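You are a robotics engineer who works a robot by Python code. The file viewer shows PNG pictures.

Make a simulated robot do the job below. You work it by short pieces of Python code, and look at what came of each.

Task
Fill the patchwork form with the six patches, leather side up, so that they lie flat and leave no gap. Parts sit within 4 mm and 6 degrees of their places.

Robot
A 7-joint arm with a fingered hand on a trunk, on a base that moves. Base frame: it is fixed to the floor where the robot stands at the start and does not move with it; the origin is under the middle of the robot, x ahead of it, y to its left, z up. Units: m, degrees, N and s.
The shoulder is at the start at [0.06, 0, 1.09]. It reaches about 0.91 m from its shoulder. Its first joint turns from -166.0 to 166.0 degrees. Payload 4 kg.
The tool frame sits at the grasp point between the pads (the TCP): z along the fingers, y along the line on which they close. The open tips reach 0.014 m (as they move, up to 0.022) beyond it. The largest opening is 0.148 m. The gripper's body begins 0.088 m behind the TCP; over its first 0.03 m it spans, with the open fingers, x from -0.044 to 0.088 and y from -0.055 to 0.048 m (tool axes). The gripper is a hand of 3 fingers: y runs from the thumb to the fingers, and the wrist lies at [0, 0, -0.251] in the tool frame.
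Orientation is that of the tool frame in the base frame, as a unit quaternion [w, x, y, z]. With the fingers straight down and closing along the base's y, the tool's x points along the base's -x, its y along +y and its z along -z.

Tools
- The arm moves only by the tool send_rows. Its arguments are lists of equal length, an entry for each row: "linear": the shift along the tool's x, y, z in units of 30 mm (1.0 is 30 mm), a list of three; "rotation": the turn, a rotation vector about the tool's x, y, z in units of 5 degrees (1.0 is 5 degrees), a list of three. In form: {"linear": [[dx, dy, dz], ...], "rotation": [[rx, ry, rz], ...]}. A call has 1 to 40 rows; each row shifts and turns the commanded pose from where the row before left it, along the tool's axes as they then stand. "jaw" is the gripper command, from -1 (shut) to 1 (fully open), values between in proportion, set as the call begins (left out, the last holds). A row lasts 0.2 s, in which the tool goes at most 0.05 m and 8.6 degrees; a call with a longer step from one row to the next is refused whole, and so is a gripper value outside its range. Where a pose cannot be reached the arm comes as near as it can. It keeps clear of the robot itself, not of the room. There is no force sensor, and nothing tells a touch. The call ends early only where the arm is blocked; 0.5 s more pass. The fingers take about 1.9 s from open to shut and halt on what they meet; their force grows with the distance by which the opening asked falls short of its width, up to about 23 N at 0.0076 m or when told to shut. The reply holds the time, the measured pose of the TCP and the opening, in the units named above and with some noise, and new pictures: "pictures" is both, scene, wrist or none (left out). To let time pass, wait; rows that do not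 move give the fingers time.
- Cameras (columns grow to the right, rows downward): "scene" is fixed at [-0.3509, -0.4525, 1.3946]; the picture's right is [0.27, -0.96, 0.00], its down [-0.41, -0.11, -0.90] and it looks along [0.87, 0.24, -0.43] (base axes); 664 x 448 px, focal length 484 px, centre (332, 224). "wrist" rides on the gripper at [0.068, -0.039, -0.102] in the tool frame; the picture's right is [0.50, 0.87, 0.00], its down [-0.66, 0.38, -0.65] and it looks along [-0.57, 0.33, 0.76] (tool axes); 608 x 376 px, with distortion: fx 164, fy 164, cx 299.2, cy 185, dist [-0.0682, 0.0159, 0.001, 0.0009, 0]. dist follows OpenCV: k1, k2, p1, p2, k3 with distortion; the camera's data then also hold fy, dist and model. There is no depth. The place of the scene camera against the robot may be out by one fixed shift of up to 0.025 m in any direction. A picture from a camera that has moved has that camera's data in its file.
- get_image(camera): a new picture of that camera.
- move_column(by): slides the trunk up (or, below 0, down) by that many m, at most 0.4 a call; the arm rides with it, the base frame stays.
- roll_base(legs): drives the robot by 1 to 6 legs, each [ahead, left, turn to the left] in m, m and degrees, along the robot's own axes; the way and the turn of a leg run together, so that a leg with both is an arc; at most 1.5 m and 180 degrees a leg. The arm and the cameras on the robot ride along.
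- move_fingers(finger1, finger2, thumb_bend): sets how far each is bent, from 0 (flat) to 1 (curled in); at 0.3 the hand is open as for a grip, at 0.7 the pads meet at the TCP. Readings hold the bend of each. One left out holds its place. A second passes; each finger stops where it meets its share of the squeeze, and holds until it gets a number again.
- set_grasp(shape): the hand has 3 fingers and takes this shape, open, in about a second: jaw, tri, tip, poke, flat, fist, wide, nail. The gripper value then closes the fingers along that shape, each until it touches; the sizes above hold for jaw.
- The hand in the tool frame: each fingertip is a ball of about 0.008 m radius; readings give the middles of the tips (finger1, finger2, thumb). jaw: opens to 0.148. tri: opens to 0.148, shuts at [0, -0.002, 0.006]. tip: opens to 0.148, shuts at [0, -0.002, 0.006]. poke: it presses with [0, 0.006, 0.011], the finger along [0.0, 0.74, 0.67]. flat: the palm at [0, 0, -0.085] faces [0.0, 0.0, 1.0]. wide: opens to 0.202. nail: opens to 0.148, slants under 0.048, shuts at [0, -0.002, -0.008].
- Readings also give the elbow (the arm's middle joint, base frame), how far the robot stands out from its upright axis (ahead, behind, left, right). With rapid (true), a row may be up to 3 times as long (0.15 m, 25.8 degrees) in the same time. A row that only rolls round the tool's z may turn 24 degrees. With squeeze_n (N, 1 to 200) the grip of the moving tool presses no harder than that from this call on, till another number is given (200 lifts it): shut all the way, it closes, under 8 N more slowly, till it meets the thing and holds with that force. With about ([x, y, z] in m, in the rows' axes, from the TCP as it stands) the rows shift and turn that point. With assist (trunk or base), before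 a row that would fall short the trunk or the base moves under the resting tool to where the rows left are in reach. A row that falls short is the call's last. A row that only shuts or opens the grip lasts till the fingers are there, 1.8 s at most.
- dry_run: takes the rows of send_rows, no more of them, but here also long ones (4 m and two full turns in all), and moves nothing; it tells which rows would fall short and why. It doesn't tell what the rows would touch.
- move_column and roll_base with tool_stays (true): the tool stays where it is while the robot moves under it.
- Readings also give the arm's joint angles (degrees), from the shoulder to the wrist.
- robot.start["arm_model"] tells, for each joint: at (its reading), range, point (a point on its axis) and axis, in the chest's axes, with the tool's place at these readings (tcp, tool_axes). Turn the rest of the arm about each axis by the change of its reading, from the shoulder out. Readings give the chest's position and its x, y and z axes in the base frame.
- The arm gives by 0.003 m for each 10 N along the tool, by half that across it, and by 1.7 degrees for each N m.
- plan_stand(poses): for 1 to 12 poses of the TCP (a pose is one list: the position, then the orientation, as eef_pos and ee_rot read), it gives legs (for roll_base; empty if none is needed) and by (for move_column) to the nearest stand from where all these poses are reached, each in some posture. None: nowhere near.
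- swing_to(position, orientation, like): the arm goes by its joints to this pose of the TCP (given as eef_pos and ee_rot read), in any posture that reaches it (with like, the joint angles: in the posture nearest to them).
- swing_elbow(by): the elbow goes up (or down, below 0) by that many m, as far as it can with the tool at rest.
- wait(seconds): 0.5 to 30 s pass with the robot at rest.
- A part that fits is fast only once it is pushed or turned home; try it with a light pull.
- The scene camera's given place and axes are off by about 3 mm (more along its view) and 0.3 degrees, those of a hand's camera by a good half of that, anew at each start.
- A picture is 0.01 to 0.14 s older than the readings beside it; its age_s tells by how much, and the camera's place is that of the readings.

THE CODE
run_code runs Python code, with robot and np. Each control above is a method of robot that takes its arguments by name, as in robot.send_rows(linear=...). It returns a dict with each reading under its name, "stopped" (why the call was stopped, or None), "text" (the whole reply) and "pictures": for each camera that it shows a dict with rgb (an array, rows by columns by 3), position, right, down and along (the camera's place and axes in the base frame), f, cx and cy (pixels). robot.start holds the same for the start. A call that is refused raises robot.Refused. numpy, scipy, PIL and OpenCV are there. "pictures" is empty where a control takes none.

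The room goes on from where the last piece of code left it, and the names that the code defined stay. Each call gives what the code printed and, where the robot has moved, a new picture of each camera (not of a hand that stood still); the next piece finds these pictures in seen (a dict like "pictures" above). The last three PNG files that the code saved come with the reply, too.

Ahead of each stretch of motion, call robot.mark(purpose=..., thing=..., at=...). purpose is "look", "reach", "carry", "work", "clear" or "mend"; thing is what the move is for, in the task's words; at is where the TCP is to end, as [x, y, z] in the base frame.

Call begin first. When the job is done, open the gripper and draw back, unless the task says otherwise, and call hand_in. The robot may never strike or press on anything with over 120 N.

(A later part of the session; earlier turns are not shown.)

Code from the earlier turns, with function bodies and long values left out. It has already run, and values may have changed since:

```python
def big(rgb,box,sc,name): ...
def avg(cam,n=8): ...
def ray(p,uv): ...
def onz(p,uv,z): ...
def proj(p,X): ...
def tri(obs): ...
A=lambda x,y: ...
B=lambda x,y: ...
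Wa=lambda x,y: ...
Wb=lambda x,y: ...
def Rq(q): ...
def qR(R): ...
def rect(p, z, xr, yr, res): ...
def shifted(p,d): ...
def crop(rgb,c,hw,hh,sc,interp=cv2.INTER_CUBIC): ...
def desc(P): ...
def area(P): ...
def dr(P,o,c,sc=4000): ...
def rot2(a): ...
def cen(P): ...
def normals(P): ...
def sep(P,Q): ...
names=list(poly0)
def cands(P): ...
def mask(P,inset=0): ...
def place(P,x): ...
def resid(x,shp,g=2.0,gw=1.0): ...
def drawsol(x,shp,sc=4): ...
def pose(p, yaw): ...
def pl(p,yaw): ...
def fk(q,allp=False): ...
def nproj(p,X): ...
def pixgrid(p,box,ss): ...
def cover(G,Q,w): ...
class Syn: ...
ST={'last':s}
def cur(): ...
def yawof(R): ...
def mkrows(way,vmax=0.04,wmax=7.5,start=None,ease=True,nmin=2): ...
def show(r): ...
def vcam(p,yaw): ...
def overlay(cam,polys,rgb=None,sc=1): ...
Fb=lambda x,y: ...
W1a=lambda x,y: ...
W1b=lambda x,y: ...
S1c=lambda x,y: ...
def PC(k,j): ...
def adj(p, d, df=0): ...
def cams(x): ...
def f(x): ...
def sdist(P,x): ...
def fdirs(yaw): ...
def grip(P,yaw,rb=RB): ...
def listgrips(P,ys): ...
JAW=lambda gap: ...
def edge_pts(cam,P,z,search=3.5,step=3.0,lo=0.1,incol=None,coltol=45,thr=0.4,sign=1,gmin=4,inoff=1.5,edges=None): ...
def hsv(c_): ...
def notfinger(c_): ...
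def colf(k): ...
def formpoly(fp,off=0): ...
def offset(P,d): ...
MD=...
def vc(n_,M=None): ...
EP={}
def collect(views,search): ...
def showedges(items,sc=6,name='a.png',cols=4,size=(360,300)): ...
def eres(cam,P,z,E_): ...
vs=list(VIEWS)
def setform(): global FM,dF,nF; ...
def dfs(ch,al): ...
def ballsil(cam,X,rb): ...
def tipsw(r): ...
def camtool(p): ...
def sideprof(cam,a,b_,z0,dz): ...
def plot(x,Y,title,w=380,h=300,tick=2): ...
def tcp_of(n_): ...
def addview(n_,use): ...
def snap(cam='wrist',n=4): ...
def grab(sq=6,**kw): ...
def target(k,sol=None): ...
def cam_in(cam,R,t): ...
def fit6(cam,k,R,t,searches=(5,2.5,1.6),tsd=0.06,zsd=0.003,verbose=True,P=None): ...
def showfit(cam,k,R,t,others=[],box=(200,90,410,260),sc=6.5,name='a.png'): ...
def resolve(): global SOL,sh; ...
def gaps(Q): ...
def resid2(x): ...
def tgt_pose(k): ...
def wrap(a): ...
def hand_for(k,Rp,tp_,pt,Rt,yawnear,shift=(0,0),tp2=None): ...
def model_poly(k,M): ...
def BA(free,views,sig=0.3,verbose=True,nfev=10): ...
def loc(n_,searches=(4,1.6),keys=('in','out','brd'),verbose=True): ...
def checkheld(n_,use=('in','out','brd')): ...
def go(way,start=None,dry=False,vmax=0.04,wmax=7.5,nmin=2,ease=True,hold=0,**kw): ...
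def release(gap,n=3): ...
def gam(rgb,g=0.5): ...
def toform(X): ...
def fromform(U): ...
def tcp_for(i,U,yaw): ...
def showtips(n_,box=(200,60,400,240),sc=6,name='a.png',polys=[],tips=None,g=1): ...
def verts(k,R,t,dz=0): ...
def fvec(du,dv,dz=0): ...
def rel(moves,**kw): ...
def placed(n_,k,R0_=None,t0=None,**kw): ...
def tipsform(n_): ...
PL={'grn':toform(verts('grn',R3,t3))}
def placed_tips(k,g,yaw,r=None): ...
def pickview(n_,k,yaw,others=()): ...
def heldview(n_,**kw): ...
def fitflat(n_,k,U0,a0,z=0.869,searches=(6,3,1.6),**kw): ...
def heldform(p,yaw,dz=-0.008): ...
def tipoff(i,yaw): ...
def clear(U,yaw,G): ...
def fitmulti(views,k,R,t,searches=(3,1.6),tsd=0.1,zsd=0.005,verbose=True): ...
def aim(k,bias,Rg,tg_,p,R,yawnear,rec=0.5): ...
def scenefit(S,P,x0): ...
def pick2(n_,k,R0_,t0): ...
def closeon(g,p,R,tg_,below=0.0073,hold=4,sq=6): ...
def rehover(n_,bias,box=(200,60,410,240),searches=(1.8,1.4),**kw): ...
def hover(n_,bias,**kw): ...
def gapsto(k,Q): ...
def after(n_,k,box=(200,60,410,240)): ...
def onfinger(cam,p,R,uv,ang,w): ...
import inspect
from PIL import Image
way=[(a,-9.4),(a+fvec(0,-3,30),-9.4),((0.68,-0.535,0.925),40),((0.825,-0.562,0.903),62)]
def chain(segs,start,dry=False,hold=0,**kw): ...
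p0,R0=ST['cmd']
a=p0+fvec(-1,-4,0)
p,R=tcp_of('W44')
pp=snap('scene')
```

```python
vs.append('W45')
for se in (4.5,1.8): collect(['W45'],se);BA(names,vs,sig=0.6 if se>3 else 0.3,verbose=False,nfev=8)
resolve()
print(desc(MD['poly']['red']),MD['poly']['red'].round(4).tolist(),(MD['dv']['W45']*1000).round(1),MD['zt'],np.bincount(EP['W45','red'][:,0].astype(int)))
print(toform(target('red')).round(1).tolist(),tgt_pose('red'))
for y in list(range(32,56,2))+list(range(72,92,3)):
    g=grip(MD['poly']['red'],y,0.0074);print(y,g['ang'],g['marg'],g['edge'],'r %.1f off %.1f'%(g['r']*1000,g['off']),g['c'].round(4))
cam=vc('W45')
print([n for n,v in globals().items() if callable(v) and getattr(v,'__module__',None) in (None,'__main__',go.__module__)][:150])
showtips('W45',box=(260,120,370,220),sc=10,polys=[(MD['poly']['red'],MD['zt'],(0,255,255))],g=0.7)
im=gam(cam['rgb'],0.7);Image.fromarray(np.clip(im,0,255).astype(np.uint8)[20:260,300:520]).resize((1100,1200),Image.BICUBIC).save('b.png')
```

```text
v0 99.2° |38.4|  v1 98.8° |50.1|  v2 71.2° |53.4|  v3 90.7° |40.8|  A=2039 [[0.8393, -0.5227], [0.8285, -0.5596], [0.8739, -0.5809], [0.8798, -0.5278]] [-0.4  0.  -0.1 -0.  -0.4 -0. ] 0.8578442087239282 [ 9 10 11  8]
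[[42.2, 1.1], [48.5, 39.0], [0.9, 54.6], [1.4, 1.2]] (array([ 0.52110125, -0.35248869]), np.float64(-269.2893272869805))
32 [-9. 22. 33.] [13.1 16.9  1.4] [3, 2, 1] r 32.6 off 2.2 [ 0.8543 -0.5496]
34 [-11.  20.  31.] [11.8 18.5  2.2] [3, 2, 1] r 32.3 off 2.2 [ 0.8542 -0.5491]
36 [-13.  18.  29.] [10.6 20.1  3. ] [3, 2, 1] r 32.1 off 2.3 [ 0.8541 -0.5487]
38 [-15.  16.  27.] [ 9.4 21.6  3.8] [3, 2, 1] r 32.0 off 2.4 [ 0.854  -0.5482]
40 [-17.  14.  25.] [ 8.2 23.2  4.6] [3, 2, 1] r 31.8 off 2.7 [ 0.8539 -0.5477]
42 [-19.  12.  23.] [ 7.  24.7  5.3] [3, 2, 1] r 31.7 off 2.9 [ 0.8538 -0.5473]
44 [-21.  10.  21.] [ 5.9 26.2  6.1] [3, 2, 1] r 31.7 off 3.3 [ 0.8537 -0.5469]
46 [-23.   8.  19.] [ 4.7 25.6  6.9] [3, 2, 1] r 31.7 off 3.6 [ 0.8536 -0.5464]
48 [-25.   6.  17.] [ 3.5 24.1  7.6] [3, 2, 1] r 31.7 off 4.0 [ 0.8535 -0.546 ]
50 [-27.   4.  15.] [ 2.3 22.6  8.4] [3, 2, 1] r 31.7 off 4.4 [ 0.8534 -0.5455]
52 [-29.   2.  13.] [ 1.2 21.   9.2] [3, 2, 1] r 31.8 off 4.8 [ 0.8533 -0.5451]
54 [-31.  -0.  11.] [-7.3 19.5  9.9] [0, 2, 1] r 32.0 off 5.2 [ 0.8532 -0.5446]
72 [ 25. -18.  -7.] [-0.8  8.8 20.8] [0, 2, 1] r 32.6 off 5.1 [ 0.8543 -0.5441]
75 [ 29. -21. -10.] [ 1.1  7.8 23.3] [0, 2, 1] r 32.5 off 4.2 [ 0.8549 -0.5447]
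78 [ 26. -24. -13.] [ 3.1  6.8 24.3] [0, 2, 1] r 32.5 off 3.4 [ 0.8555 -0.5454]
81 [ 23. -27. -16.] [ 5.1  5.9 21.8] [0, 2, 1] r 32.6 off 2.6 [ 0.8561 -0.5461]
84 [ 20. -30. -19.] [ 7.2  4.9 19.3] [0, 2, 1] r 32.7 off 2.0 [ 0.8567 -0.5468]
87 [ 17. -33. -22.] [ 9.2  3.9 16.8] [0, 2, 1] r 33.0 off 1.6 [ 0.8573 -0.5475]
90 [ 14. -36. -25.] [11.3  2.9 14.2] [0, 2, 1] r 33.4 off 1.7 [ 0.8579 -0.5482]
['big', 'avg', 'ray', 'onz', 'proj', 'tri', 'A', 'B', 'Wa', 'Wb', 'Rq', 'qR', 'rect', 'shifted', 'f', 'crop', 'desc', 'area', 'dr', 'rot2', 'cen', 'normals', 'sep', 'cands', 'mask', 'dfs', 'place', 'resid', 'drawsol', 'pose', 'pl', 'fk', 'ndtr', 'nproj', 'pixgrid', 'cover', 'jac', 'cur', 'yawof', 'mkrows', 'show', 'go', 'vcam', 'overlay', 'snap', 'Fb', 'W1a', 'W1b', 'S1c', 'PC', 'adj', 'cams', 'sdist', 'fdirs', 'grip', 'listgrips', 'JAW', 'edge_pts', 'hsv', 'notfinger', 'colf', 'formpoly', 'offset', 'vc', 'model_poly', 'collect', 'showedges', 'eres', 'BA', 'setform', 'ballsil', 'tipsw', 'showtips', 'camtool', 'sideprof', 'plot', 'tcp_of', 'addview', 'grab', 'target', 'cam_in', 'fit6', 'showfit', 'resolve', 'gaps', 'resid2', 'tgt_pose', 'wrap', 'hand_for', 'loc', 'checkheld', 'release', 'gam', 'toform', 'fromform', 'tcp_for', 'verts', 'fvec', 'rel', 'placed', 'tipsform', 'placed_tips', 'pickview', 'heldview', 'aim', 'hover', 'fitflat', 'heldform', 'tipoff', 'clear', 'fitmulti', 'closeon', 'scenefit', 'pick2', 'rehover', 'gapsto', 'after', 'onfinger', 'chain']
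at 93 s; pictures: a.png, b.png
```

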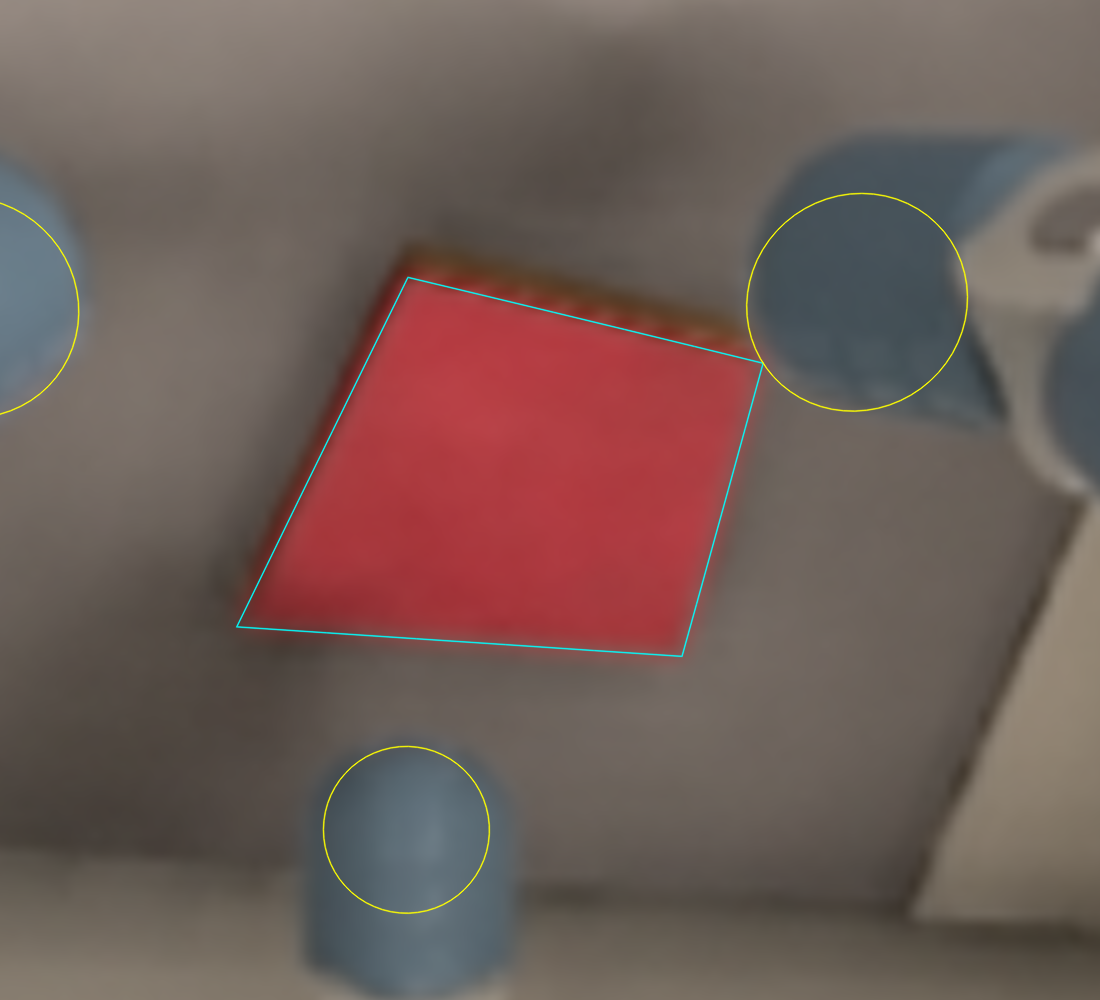

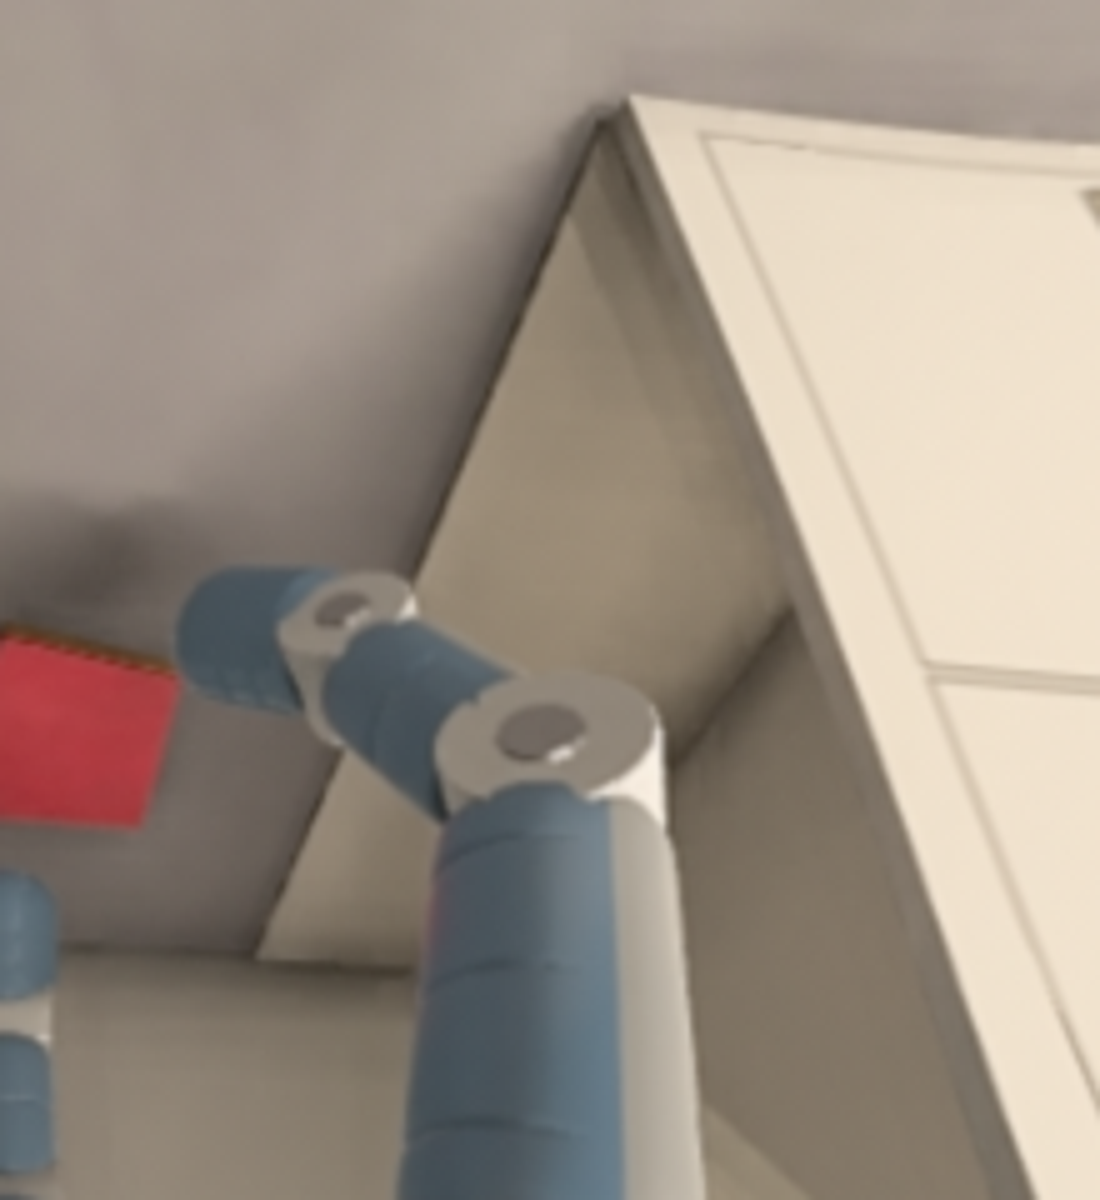

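```python
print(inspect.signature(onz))
cam=vc('W45')
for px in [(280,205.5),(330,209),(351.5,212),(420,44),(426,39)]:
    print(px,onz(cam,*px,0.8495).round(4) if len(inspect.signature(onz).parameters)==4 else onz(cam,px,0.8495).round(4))
g=grip(MD['poly']['red'],44,0.0074)
robot.mark(purpose='reach',thing='red patch',at=[*g['c'].round(4).tolist(),0.8652])
p,R=tcp_of('W45')
r=go([((*g['c'],0.884),44),((*g['c'],0.8685),44)],start=(p,R),vmax=0.014,wmax=5,hold=2,pictures='both')
g,p,R=pickview('W46','red',44)
pp=snap('scene');Image.fromarray(pp['rgb'].clip(0,255).astype(np.uint8)[40:280,380:620]).resize((960,960),Image.LANCZOS).save('sc.png')
```

```text
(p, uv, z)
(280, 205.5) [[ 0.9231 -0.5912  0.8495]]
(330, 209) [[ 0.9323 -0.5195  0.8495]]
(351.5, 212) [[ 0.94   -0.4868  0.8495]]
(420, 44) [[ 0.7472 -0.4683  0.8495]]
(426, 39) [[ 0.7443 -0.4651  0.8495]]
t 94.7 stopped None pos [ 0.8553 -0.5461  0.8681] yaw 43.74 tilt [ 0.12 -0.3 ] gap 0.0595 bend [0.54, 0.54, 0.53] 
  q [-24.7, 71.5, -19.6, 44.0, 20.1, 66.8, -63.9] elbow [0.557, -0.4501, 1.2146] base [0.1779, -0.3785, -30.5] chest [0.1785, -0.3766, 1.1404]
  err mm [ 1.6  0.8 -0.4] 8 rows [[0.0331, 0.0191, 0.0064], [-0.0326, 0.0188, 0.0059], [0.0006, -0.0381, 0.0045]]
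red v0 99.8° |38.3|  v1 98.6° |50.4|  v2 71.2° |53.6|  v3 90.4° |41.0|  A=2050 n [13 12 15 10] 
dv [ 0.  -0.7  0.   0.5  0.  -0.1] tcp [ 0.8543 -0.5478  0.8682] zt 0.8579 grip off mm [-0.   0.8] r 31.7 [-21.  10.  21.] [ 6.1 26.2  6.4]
at 95 s; pictures: scene, wrist, a.png, sc.png
```

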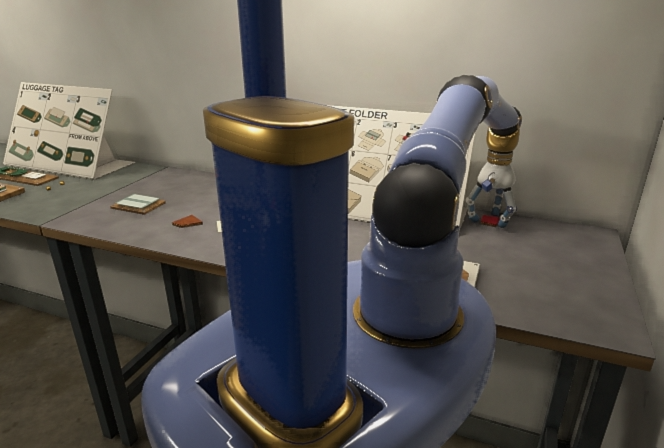

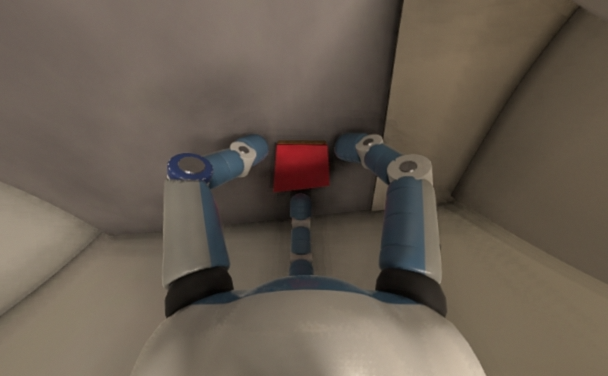

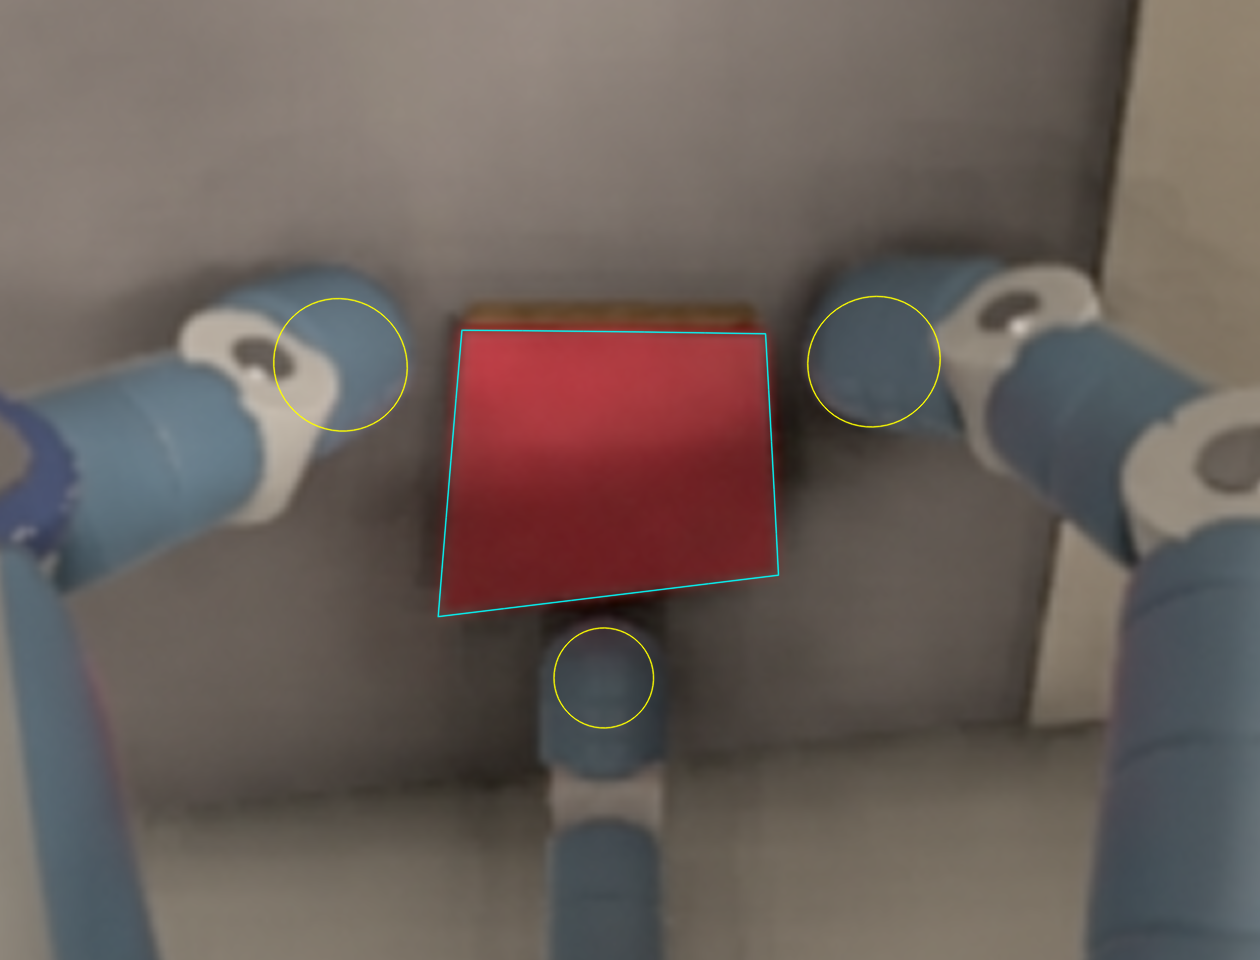

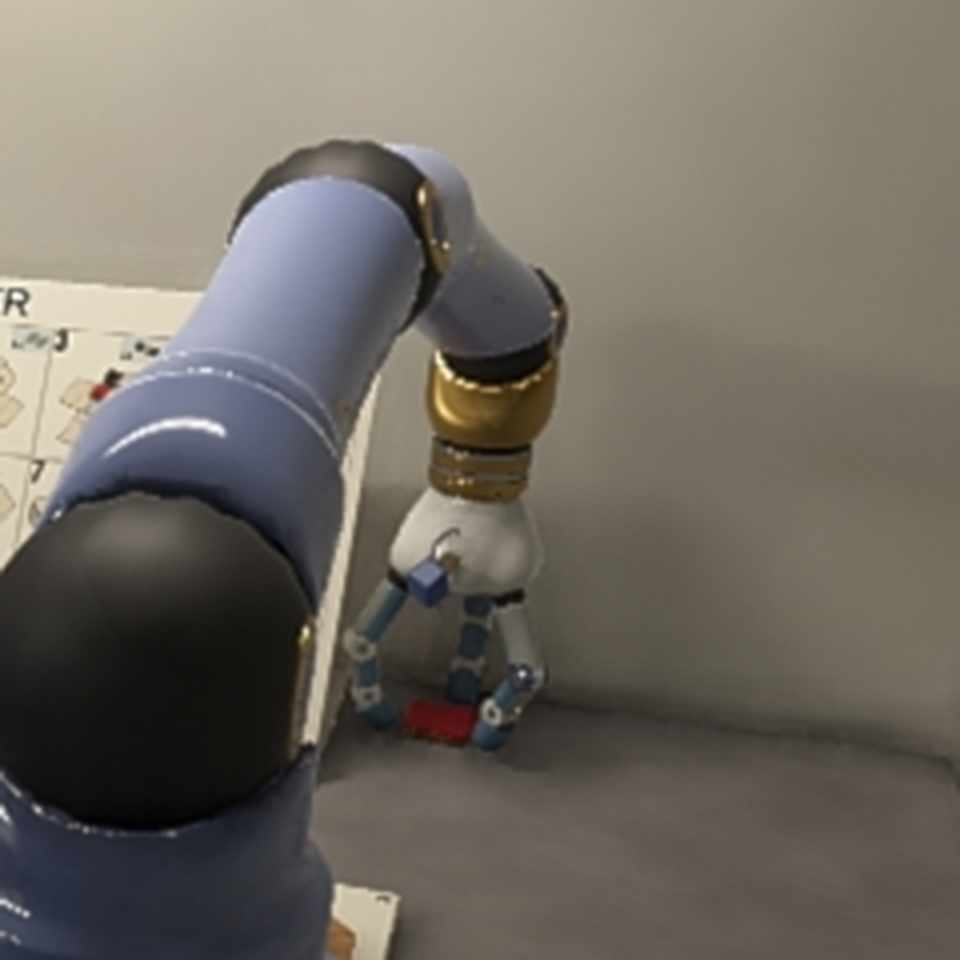

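```python
tg_=np.r_[cen(MD['poly']['red']),MD['zt']]
r=closeon(g,p,R,tg_,below=0.0072,hold=5,sq=6)
p,R,Rg,tg_=heldview('W47',tsd=0.015)
```

```text
t 96.0 stopped None pos [ 0.853  -0.5439  0.8656] yaw 43.84 tilt [-0.12  0.3 ] gap 0.0452 bend [0.58, 0.59, 0.57] 
  q [-24.5, 72.0, -19.3, 43.4, 20.3, 67.1, -63.9] elbow [0.5567, -0.4496, 1.2114] base [0.1779, -0.3785, -30.5] chest [0.1785, -0.3766, 1.1404]
  err mm [-1.2  3.1  0.5] 6 rows [[0.0259, 0.0145, 0.0057], [-0.025, 0.0144, 0.0058], [0.0, -0.0311, 0.006]]
red n [22 17 23 14] med px 0.17 t [ 0.8559 -0.548   0.858 ] rot -0.32 tilt [-0.2 -0.2] sd [0.2 0.1 0.4 9.6 6.5 7.1]
in tool [-2.3 -0.4  7. ] before grip [-3.1  0.6  7.2] turned [-0.2 -0.4 -0.3] tcp [ 0.8546 -0.546   0.865 ] radii [29.7 28.9 31.1]
at 96 s; pictures: scene, wrist, a.png
```

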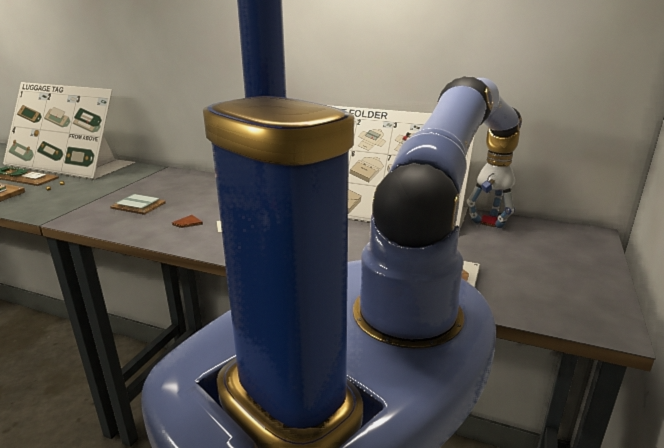

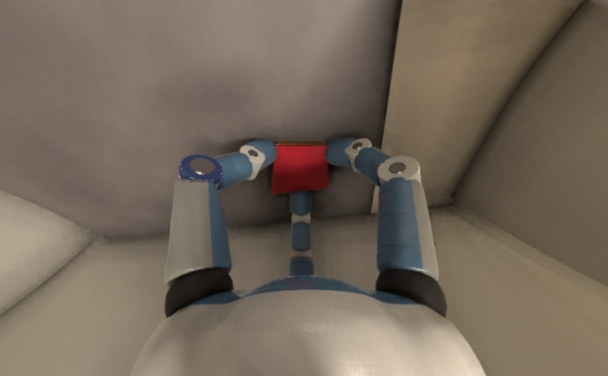

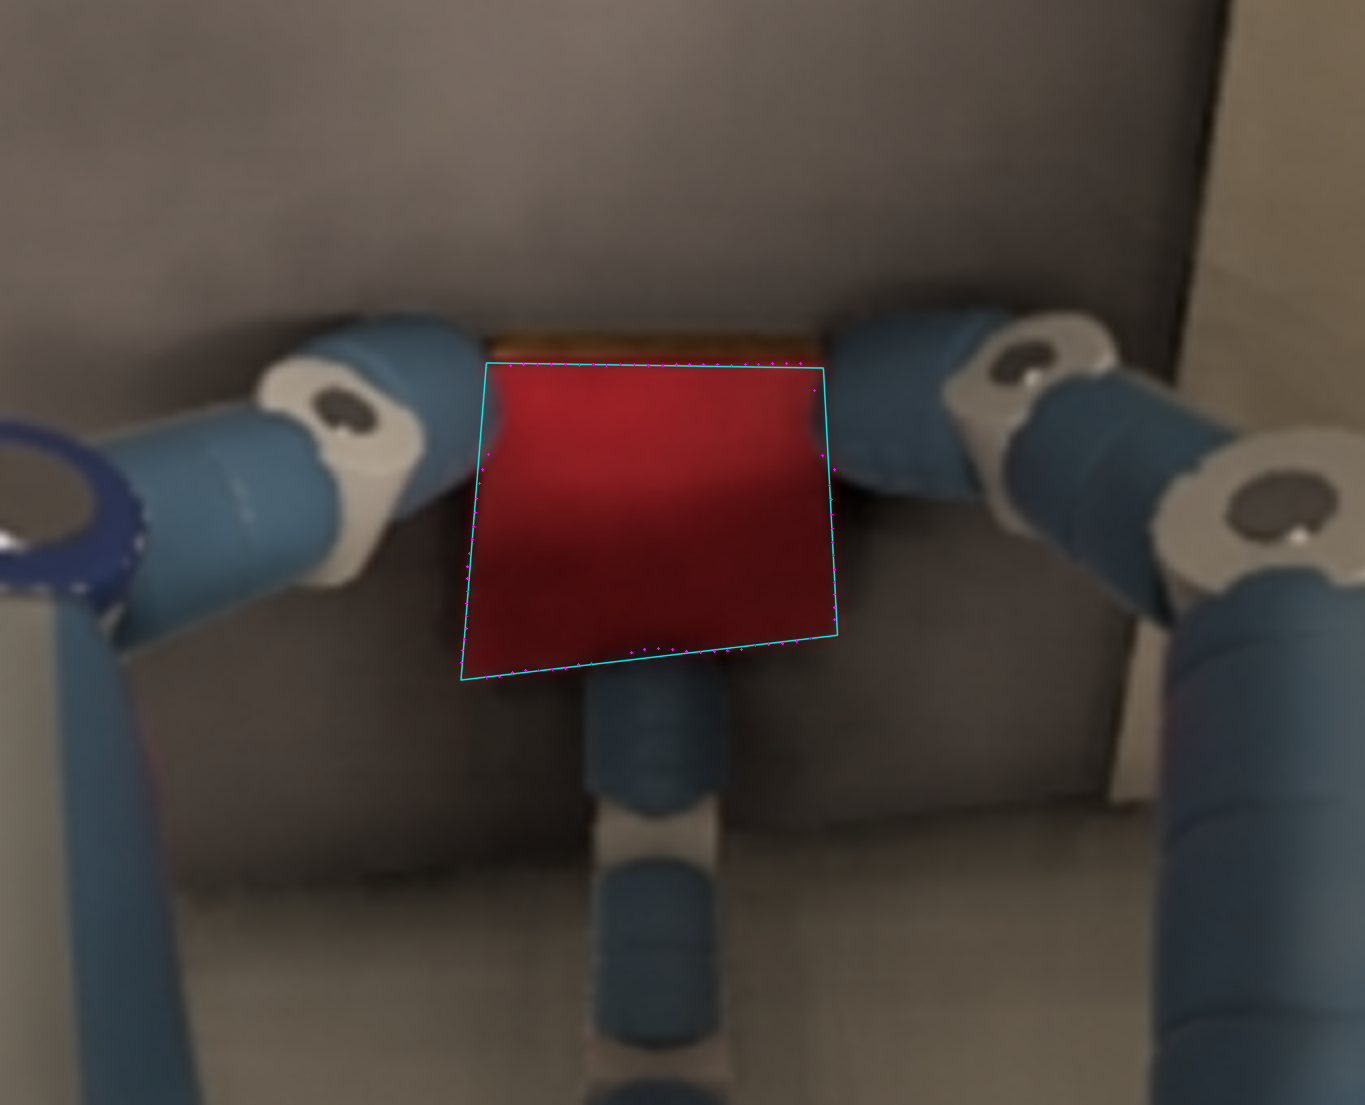

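```python
xy,yw=aim('red',(0.8,0.8),Rg,tg_,p,R,135)
print(xy,yw)
way2=[((0.72,-0.535,0.906),80),((0.56,-0.385,0.906),yw-6),((*xy,0.889),yw)]
robot.mark(purpose='carry',thing='red patch',at=[*xy.round(4).tolist(),0.8815])
r=chain([([((p[0]-0.001,p[1]-0.001,0.877),yawof(R))],dict(vmax=0.007,nmin=2,ease=False)),([((0.825,-0.560,0.898),52)],dict(vmax=0.016,nmin=2,ease=False))],(p,R),hold=1)
p,R,Rg,tg_=heldview('W48',tsd=0.015)
go(way2,start=(p,R),vmax=0.024,dry=True)
```

```text
[ 0.51990958 -0.35472407] 134.82817256750002
t 97.6 stopped None pos [ 0.8236 -0.5574  0.8979] yaw 52.44 tilt [-0.22 -0.29] gap 0.0452 bend [0.58, 0.59, 0.57] 
  q [-25.2, 62.3, -19.8, 57.8, 19.5, 62.7, -76.0] elbow [0.5413, -0.4428, 1.2661] base [0.1779, -0.3785, -30.5] chest [0.1787, -0.3764, 1.1405]
  err mm [-1.4  2.6 -0.1] 6 rows [[0.0259, 0.0145, 0.0057], [-0.0264, 0.0133, 0.0065], [0.0, -0.0311, 0.006]]
red n [22 15 25 13] med px 0.10 t [ 0.8267 -0.5597  0.8907] rot 7.80 tilt [-0.5  0.1] sd [0.2 0.1 0.4 9.3 6.2 6.9]
in tool [-2.6 -0.3  7.4] before grip [-3.1  0.6  7.2] turned [ 0.  -0.7 -0.7] tcp [ 0.8248 -0.5579  0.898 ] radii [29.7 29.6 31.1]
18 every row is in reach
fingertips at the last pose, as now bent (base frame): [[0.491, -0.363, 0.884], [0.529, -0.328, 0.884], [0.542, -0.378, 0.884]]
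at 98 s; pictures: scene, wrist, a.png
```

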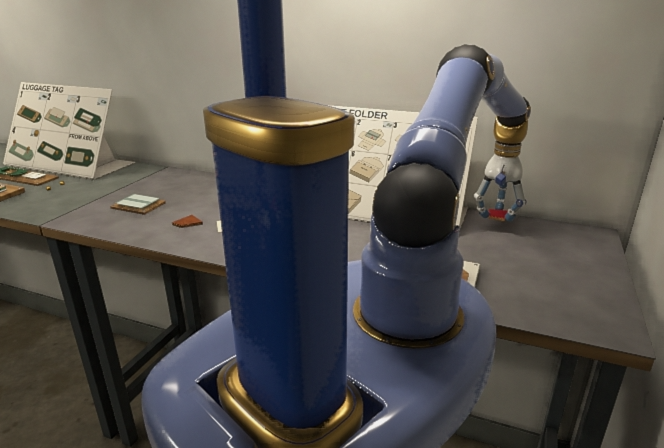

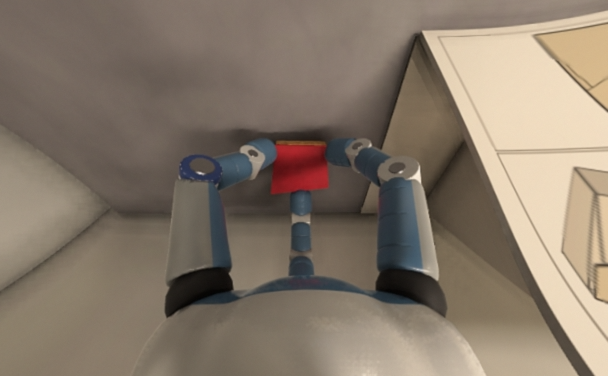

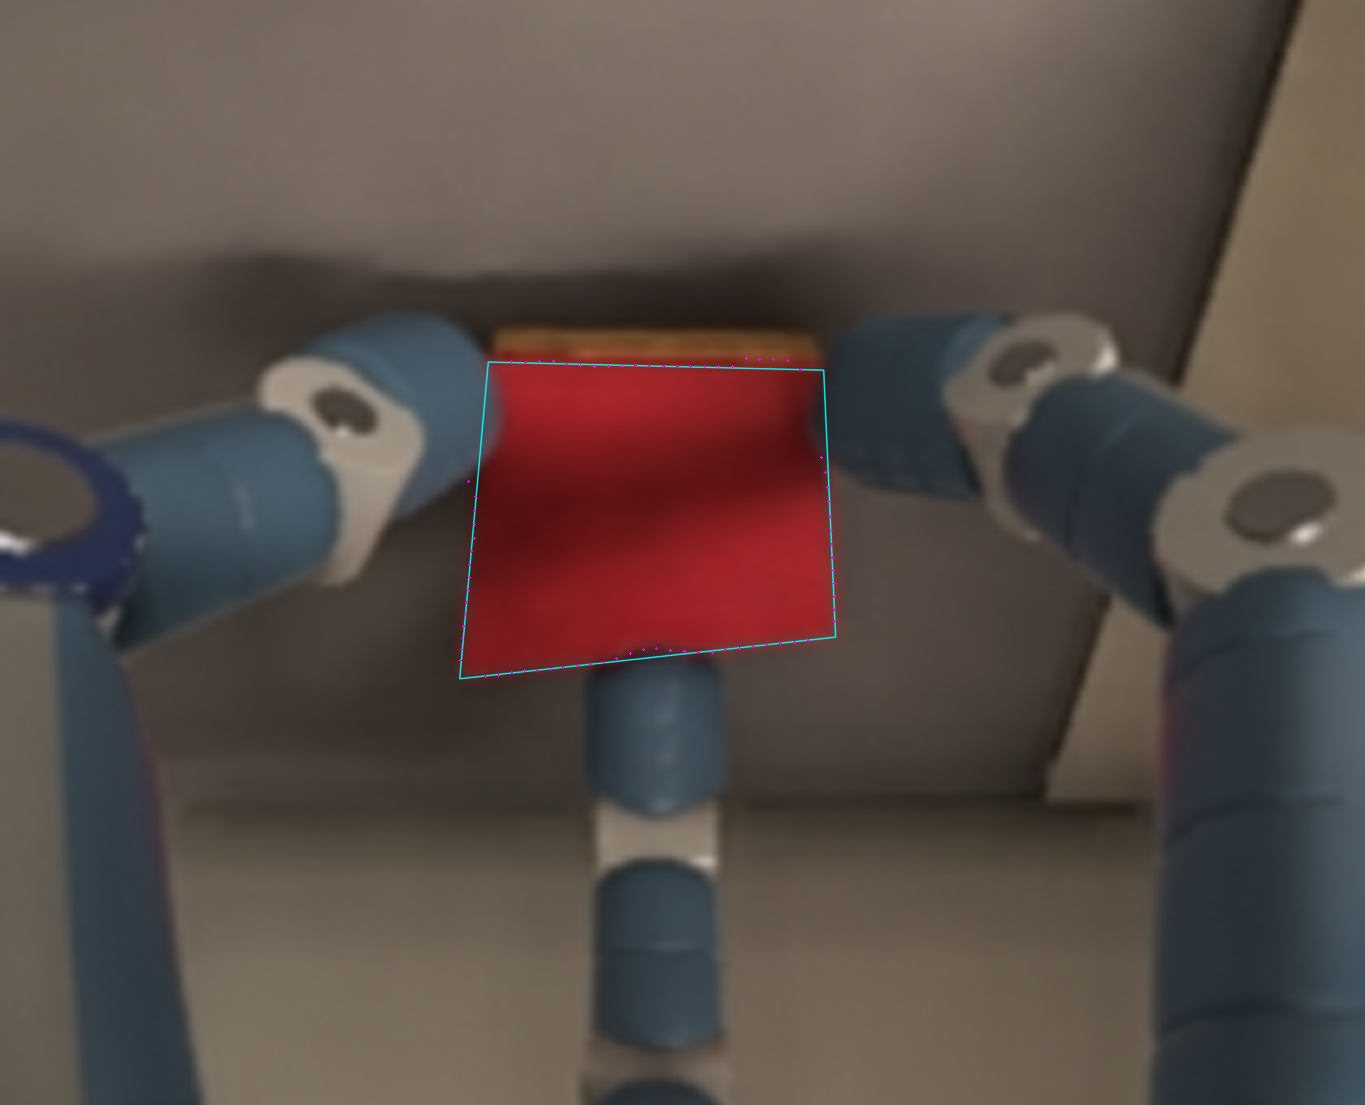

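```python
xy,yw=aim('red',(0.8,0.8),Rg,tg_,p,R,135)
way2=[((0.72,-0.535,0.906),80),((0.56,-0.385,0.906),yw-6),((*xy,0.889),yw)]
r=go(way2,start=(p,R),vmax=0.024,hold=2)
p,R,Rg,tg_,xy,yw=hover('W49',(0.8,0.8),tsd=0.012,zsd=0.0005)
```

```text
t 101.6 stopped None pos [ 0.518  -0.3565  0.8882] yaw 134.82 tilt [0.17 0.19] gap 0.044 bend [0.59, 0.59, 0.58] 
  q [-39.6, 22.3, 0.4, 140.6, 0.0, 17.0, -125.2] elbow [0.3897, -0.3795, 1.4379] base [0.1779, -0.3785, -30.5] chest [0.1785, -0.3765, 1.1404]
  err mm [-1.8 -1.5 -0.8] 20 rows [[0.0257, 0.0135, 0.0054], [-0.0249, 0.0139, 0.0058], [0.0, -0.0311, 0.006]]
W49 dv [-1.  -0.7  0.5  1.1 -1.  -0.1] cost 6.6 n 122 tcp [ 0.519  -0.3559  0.8887] yaw 134.86
red n [22 17 22 13] med px 0.17 t [ 0.5211 -0.355   0.8812] rot 90.57 tilt [ 0.  -1.1] sd [0.1 0.2 0.3 6.8 9.5 5.9]
in tool [-2.1 -0.8  7.5] was [-2.6 -0.3  7.4] turned [ 1.1  0.  -0.6]
correction (u,v) mm [-1.7  0.7] deg 0.1 underside [872.9 872.6 873.5 873.7] [[44.5, 1.2], [51.2, 38.9], [3.4, 55.0], [3.5, 1.4]]
at 102 s; pictures: scene, wrist, a.png
```

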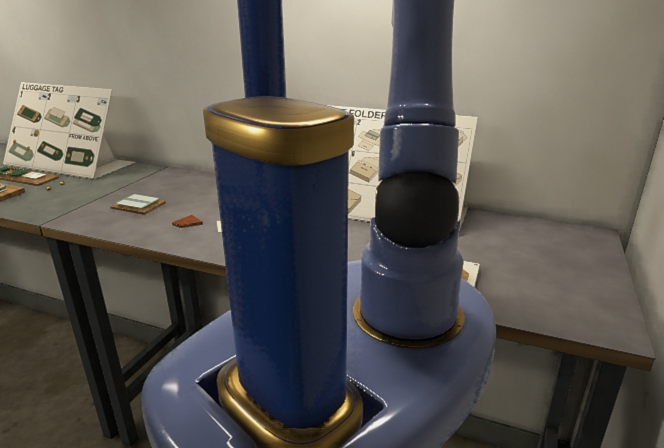

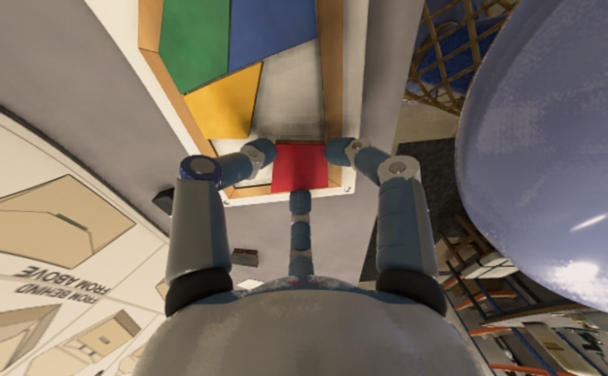

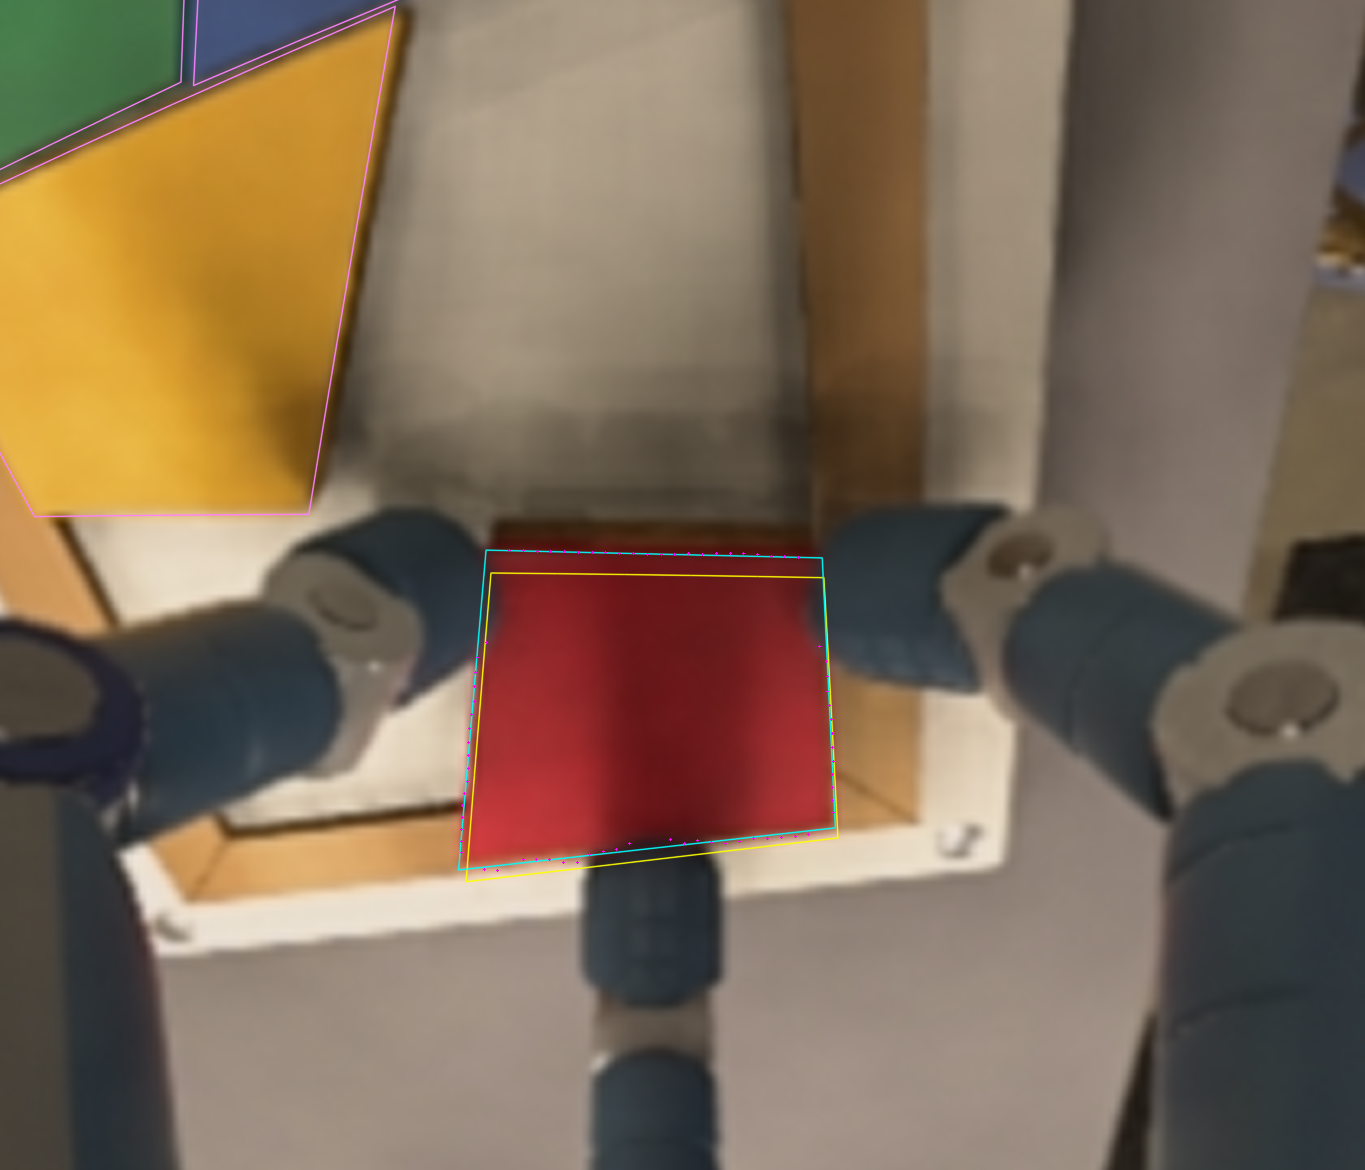

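```python
r=go([((*xy,0.8818),yw)],start=(p,R),vmax=0.005,nmin=2,ease=False,hold=1,squeeze_n=3)
p,R,Rg,tg_,xy,yw=hover('W50',(0.8,0.8),tsd=0.012,zsd=0.0005)
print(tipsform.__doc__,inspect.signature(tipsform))
```

```text
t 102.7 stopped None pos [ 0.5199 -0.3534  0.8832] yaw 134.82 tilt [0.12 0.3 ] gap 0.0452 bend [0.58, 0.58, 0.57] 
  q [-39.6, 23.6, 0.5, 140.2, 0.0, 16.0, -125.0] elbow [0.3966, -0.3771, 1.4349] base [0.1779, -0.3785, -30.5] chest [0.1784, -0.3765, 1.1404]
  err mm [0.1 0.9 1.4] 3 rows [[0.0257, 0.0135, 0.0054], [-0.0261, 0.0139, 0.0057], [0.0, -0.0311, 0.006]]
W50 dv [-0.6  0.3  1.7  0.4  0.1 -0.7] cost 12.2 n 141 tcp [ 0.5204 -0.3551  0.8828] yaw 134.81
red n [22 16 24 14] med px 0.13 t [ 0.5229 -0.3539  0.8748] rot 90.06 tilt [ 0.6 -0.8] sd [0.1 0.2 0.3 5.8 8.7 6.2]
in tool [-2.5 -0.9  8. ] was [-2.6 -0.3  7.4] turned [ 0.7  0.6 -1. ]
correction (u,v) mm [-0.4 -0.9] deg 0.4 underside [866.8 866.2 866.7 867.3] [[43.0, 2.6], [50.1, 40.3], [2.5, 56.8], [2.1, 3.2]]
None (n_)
at 103 s; pictures: scene, wrist, a.png
```

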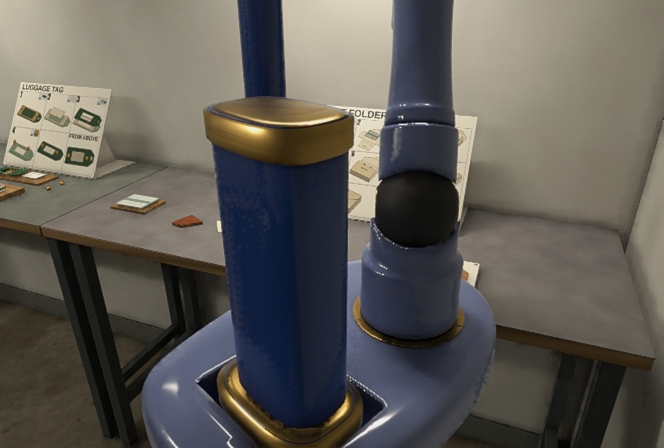

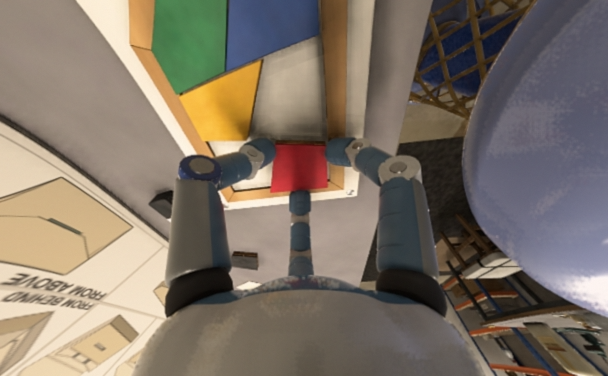

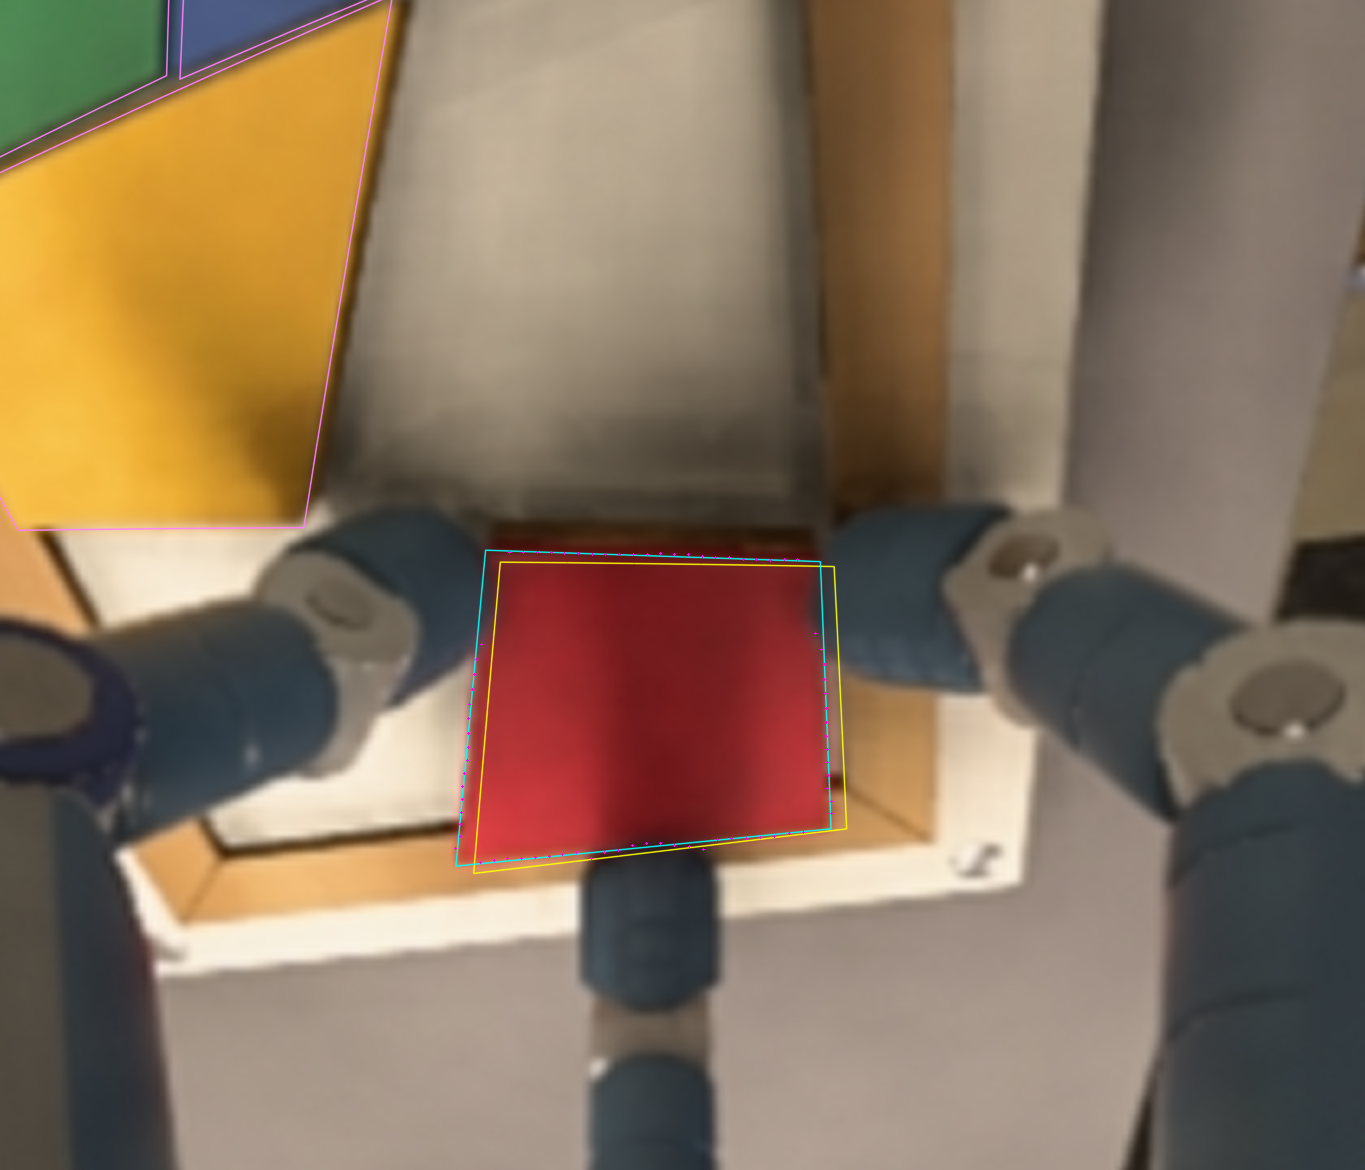

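```python
r=go([((*xy,0.8816),yw)],start=(p,R),vmax=0.005,nmin=1,ease=False,hold=1,squeeze_n=1)
p,R,Rg,tg_,xy,yw=hover('W51',(0.8,0.8),tsd=0.02,zsd=0.002)
import shutil;shutil.copy('a.png','b.png')
release(54,n=2)
Rf,tf=after('W52','red');print(tipsform('W52'))
```

```text
t 103.6 stopped None pos [ 0.5196 -0.3527  0.8815] yaw 135.39 tilt [-0.26  0.02] gap 0.0447 bend [0.58, 0.58, 0.57] 
  q [-39.8, 24.0, 0.5, 139.8, -0.3, 16.5, -125.1] elbow [0.3962, -0.3742, 1.4338] base [0.1779, -0.3785, -30.5] chest [0.1784, -0.3765, 1.1404]
  err mm [ 0.1  1.9 -0.1] 2 rows [[0.026, 0.0147, 0.0058], [-0.0258, 0.0155, 0.0067], [-0.0001, -0.0324, 0.0057]]
W51 dv [-0.9  0.3  0.8  0.3 -0.3  0.1] cost 11.9 n 142 tcp [ 0.5203 -0.3542  0.8813] yaw 135.27
red n [21 17 24 15] med px 0.18 t [ 0.5225 -0.3525  0.8722] rot 91.01 tilt [ 0.3 -0.7] sd [0.1 0.2 0.4 6.6 9.9 6.3]
in tool [-2.8 -0.5  9.1] was [-2.6 -0.3  7.4] turned [ 0.7 -0.3 -0.6]
correction (u,v) mm [ 1.  -0.7] deg -0.3 underside [864.1 863.8 864.2 864.6] [[42.1, 2.5], [48.5, 40.3], [0.6, 56.0], [1.1, 2.4]]
Traceback (most recent call last):
  File "code97", line 4, in <module>
    release(54,n=2)
    ~~~~~~~^^^^^^^^
  File "code45", line 6, in release
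    r=robot.send_rows(linear=[[0,0,0]]*n,rotation=[[0,0,0]]*n,jaw=JAW(gap),pictures='wrist');ST['last']=r;show(r);print(r['fingertips']);return r
Refused: 728.7297297297298 is not a number from -1 to 1
at 104 s; pictures: scene, wrist, a.png, b.png
```

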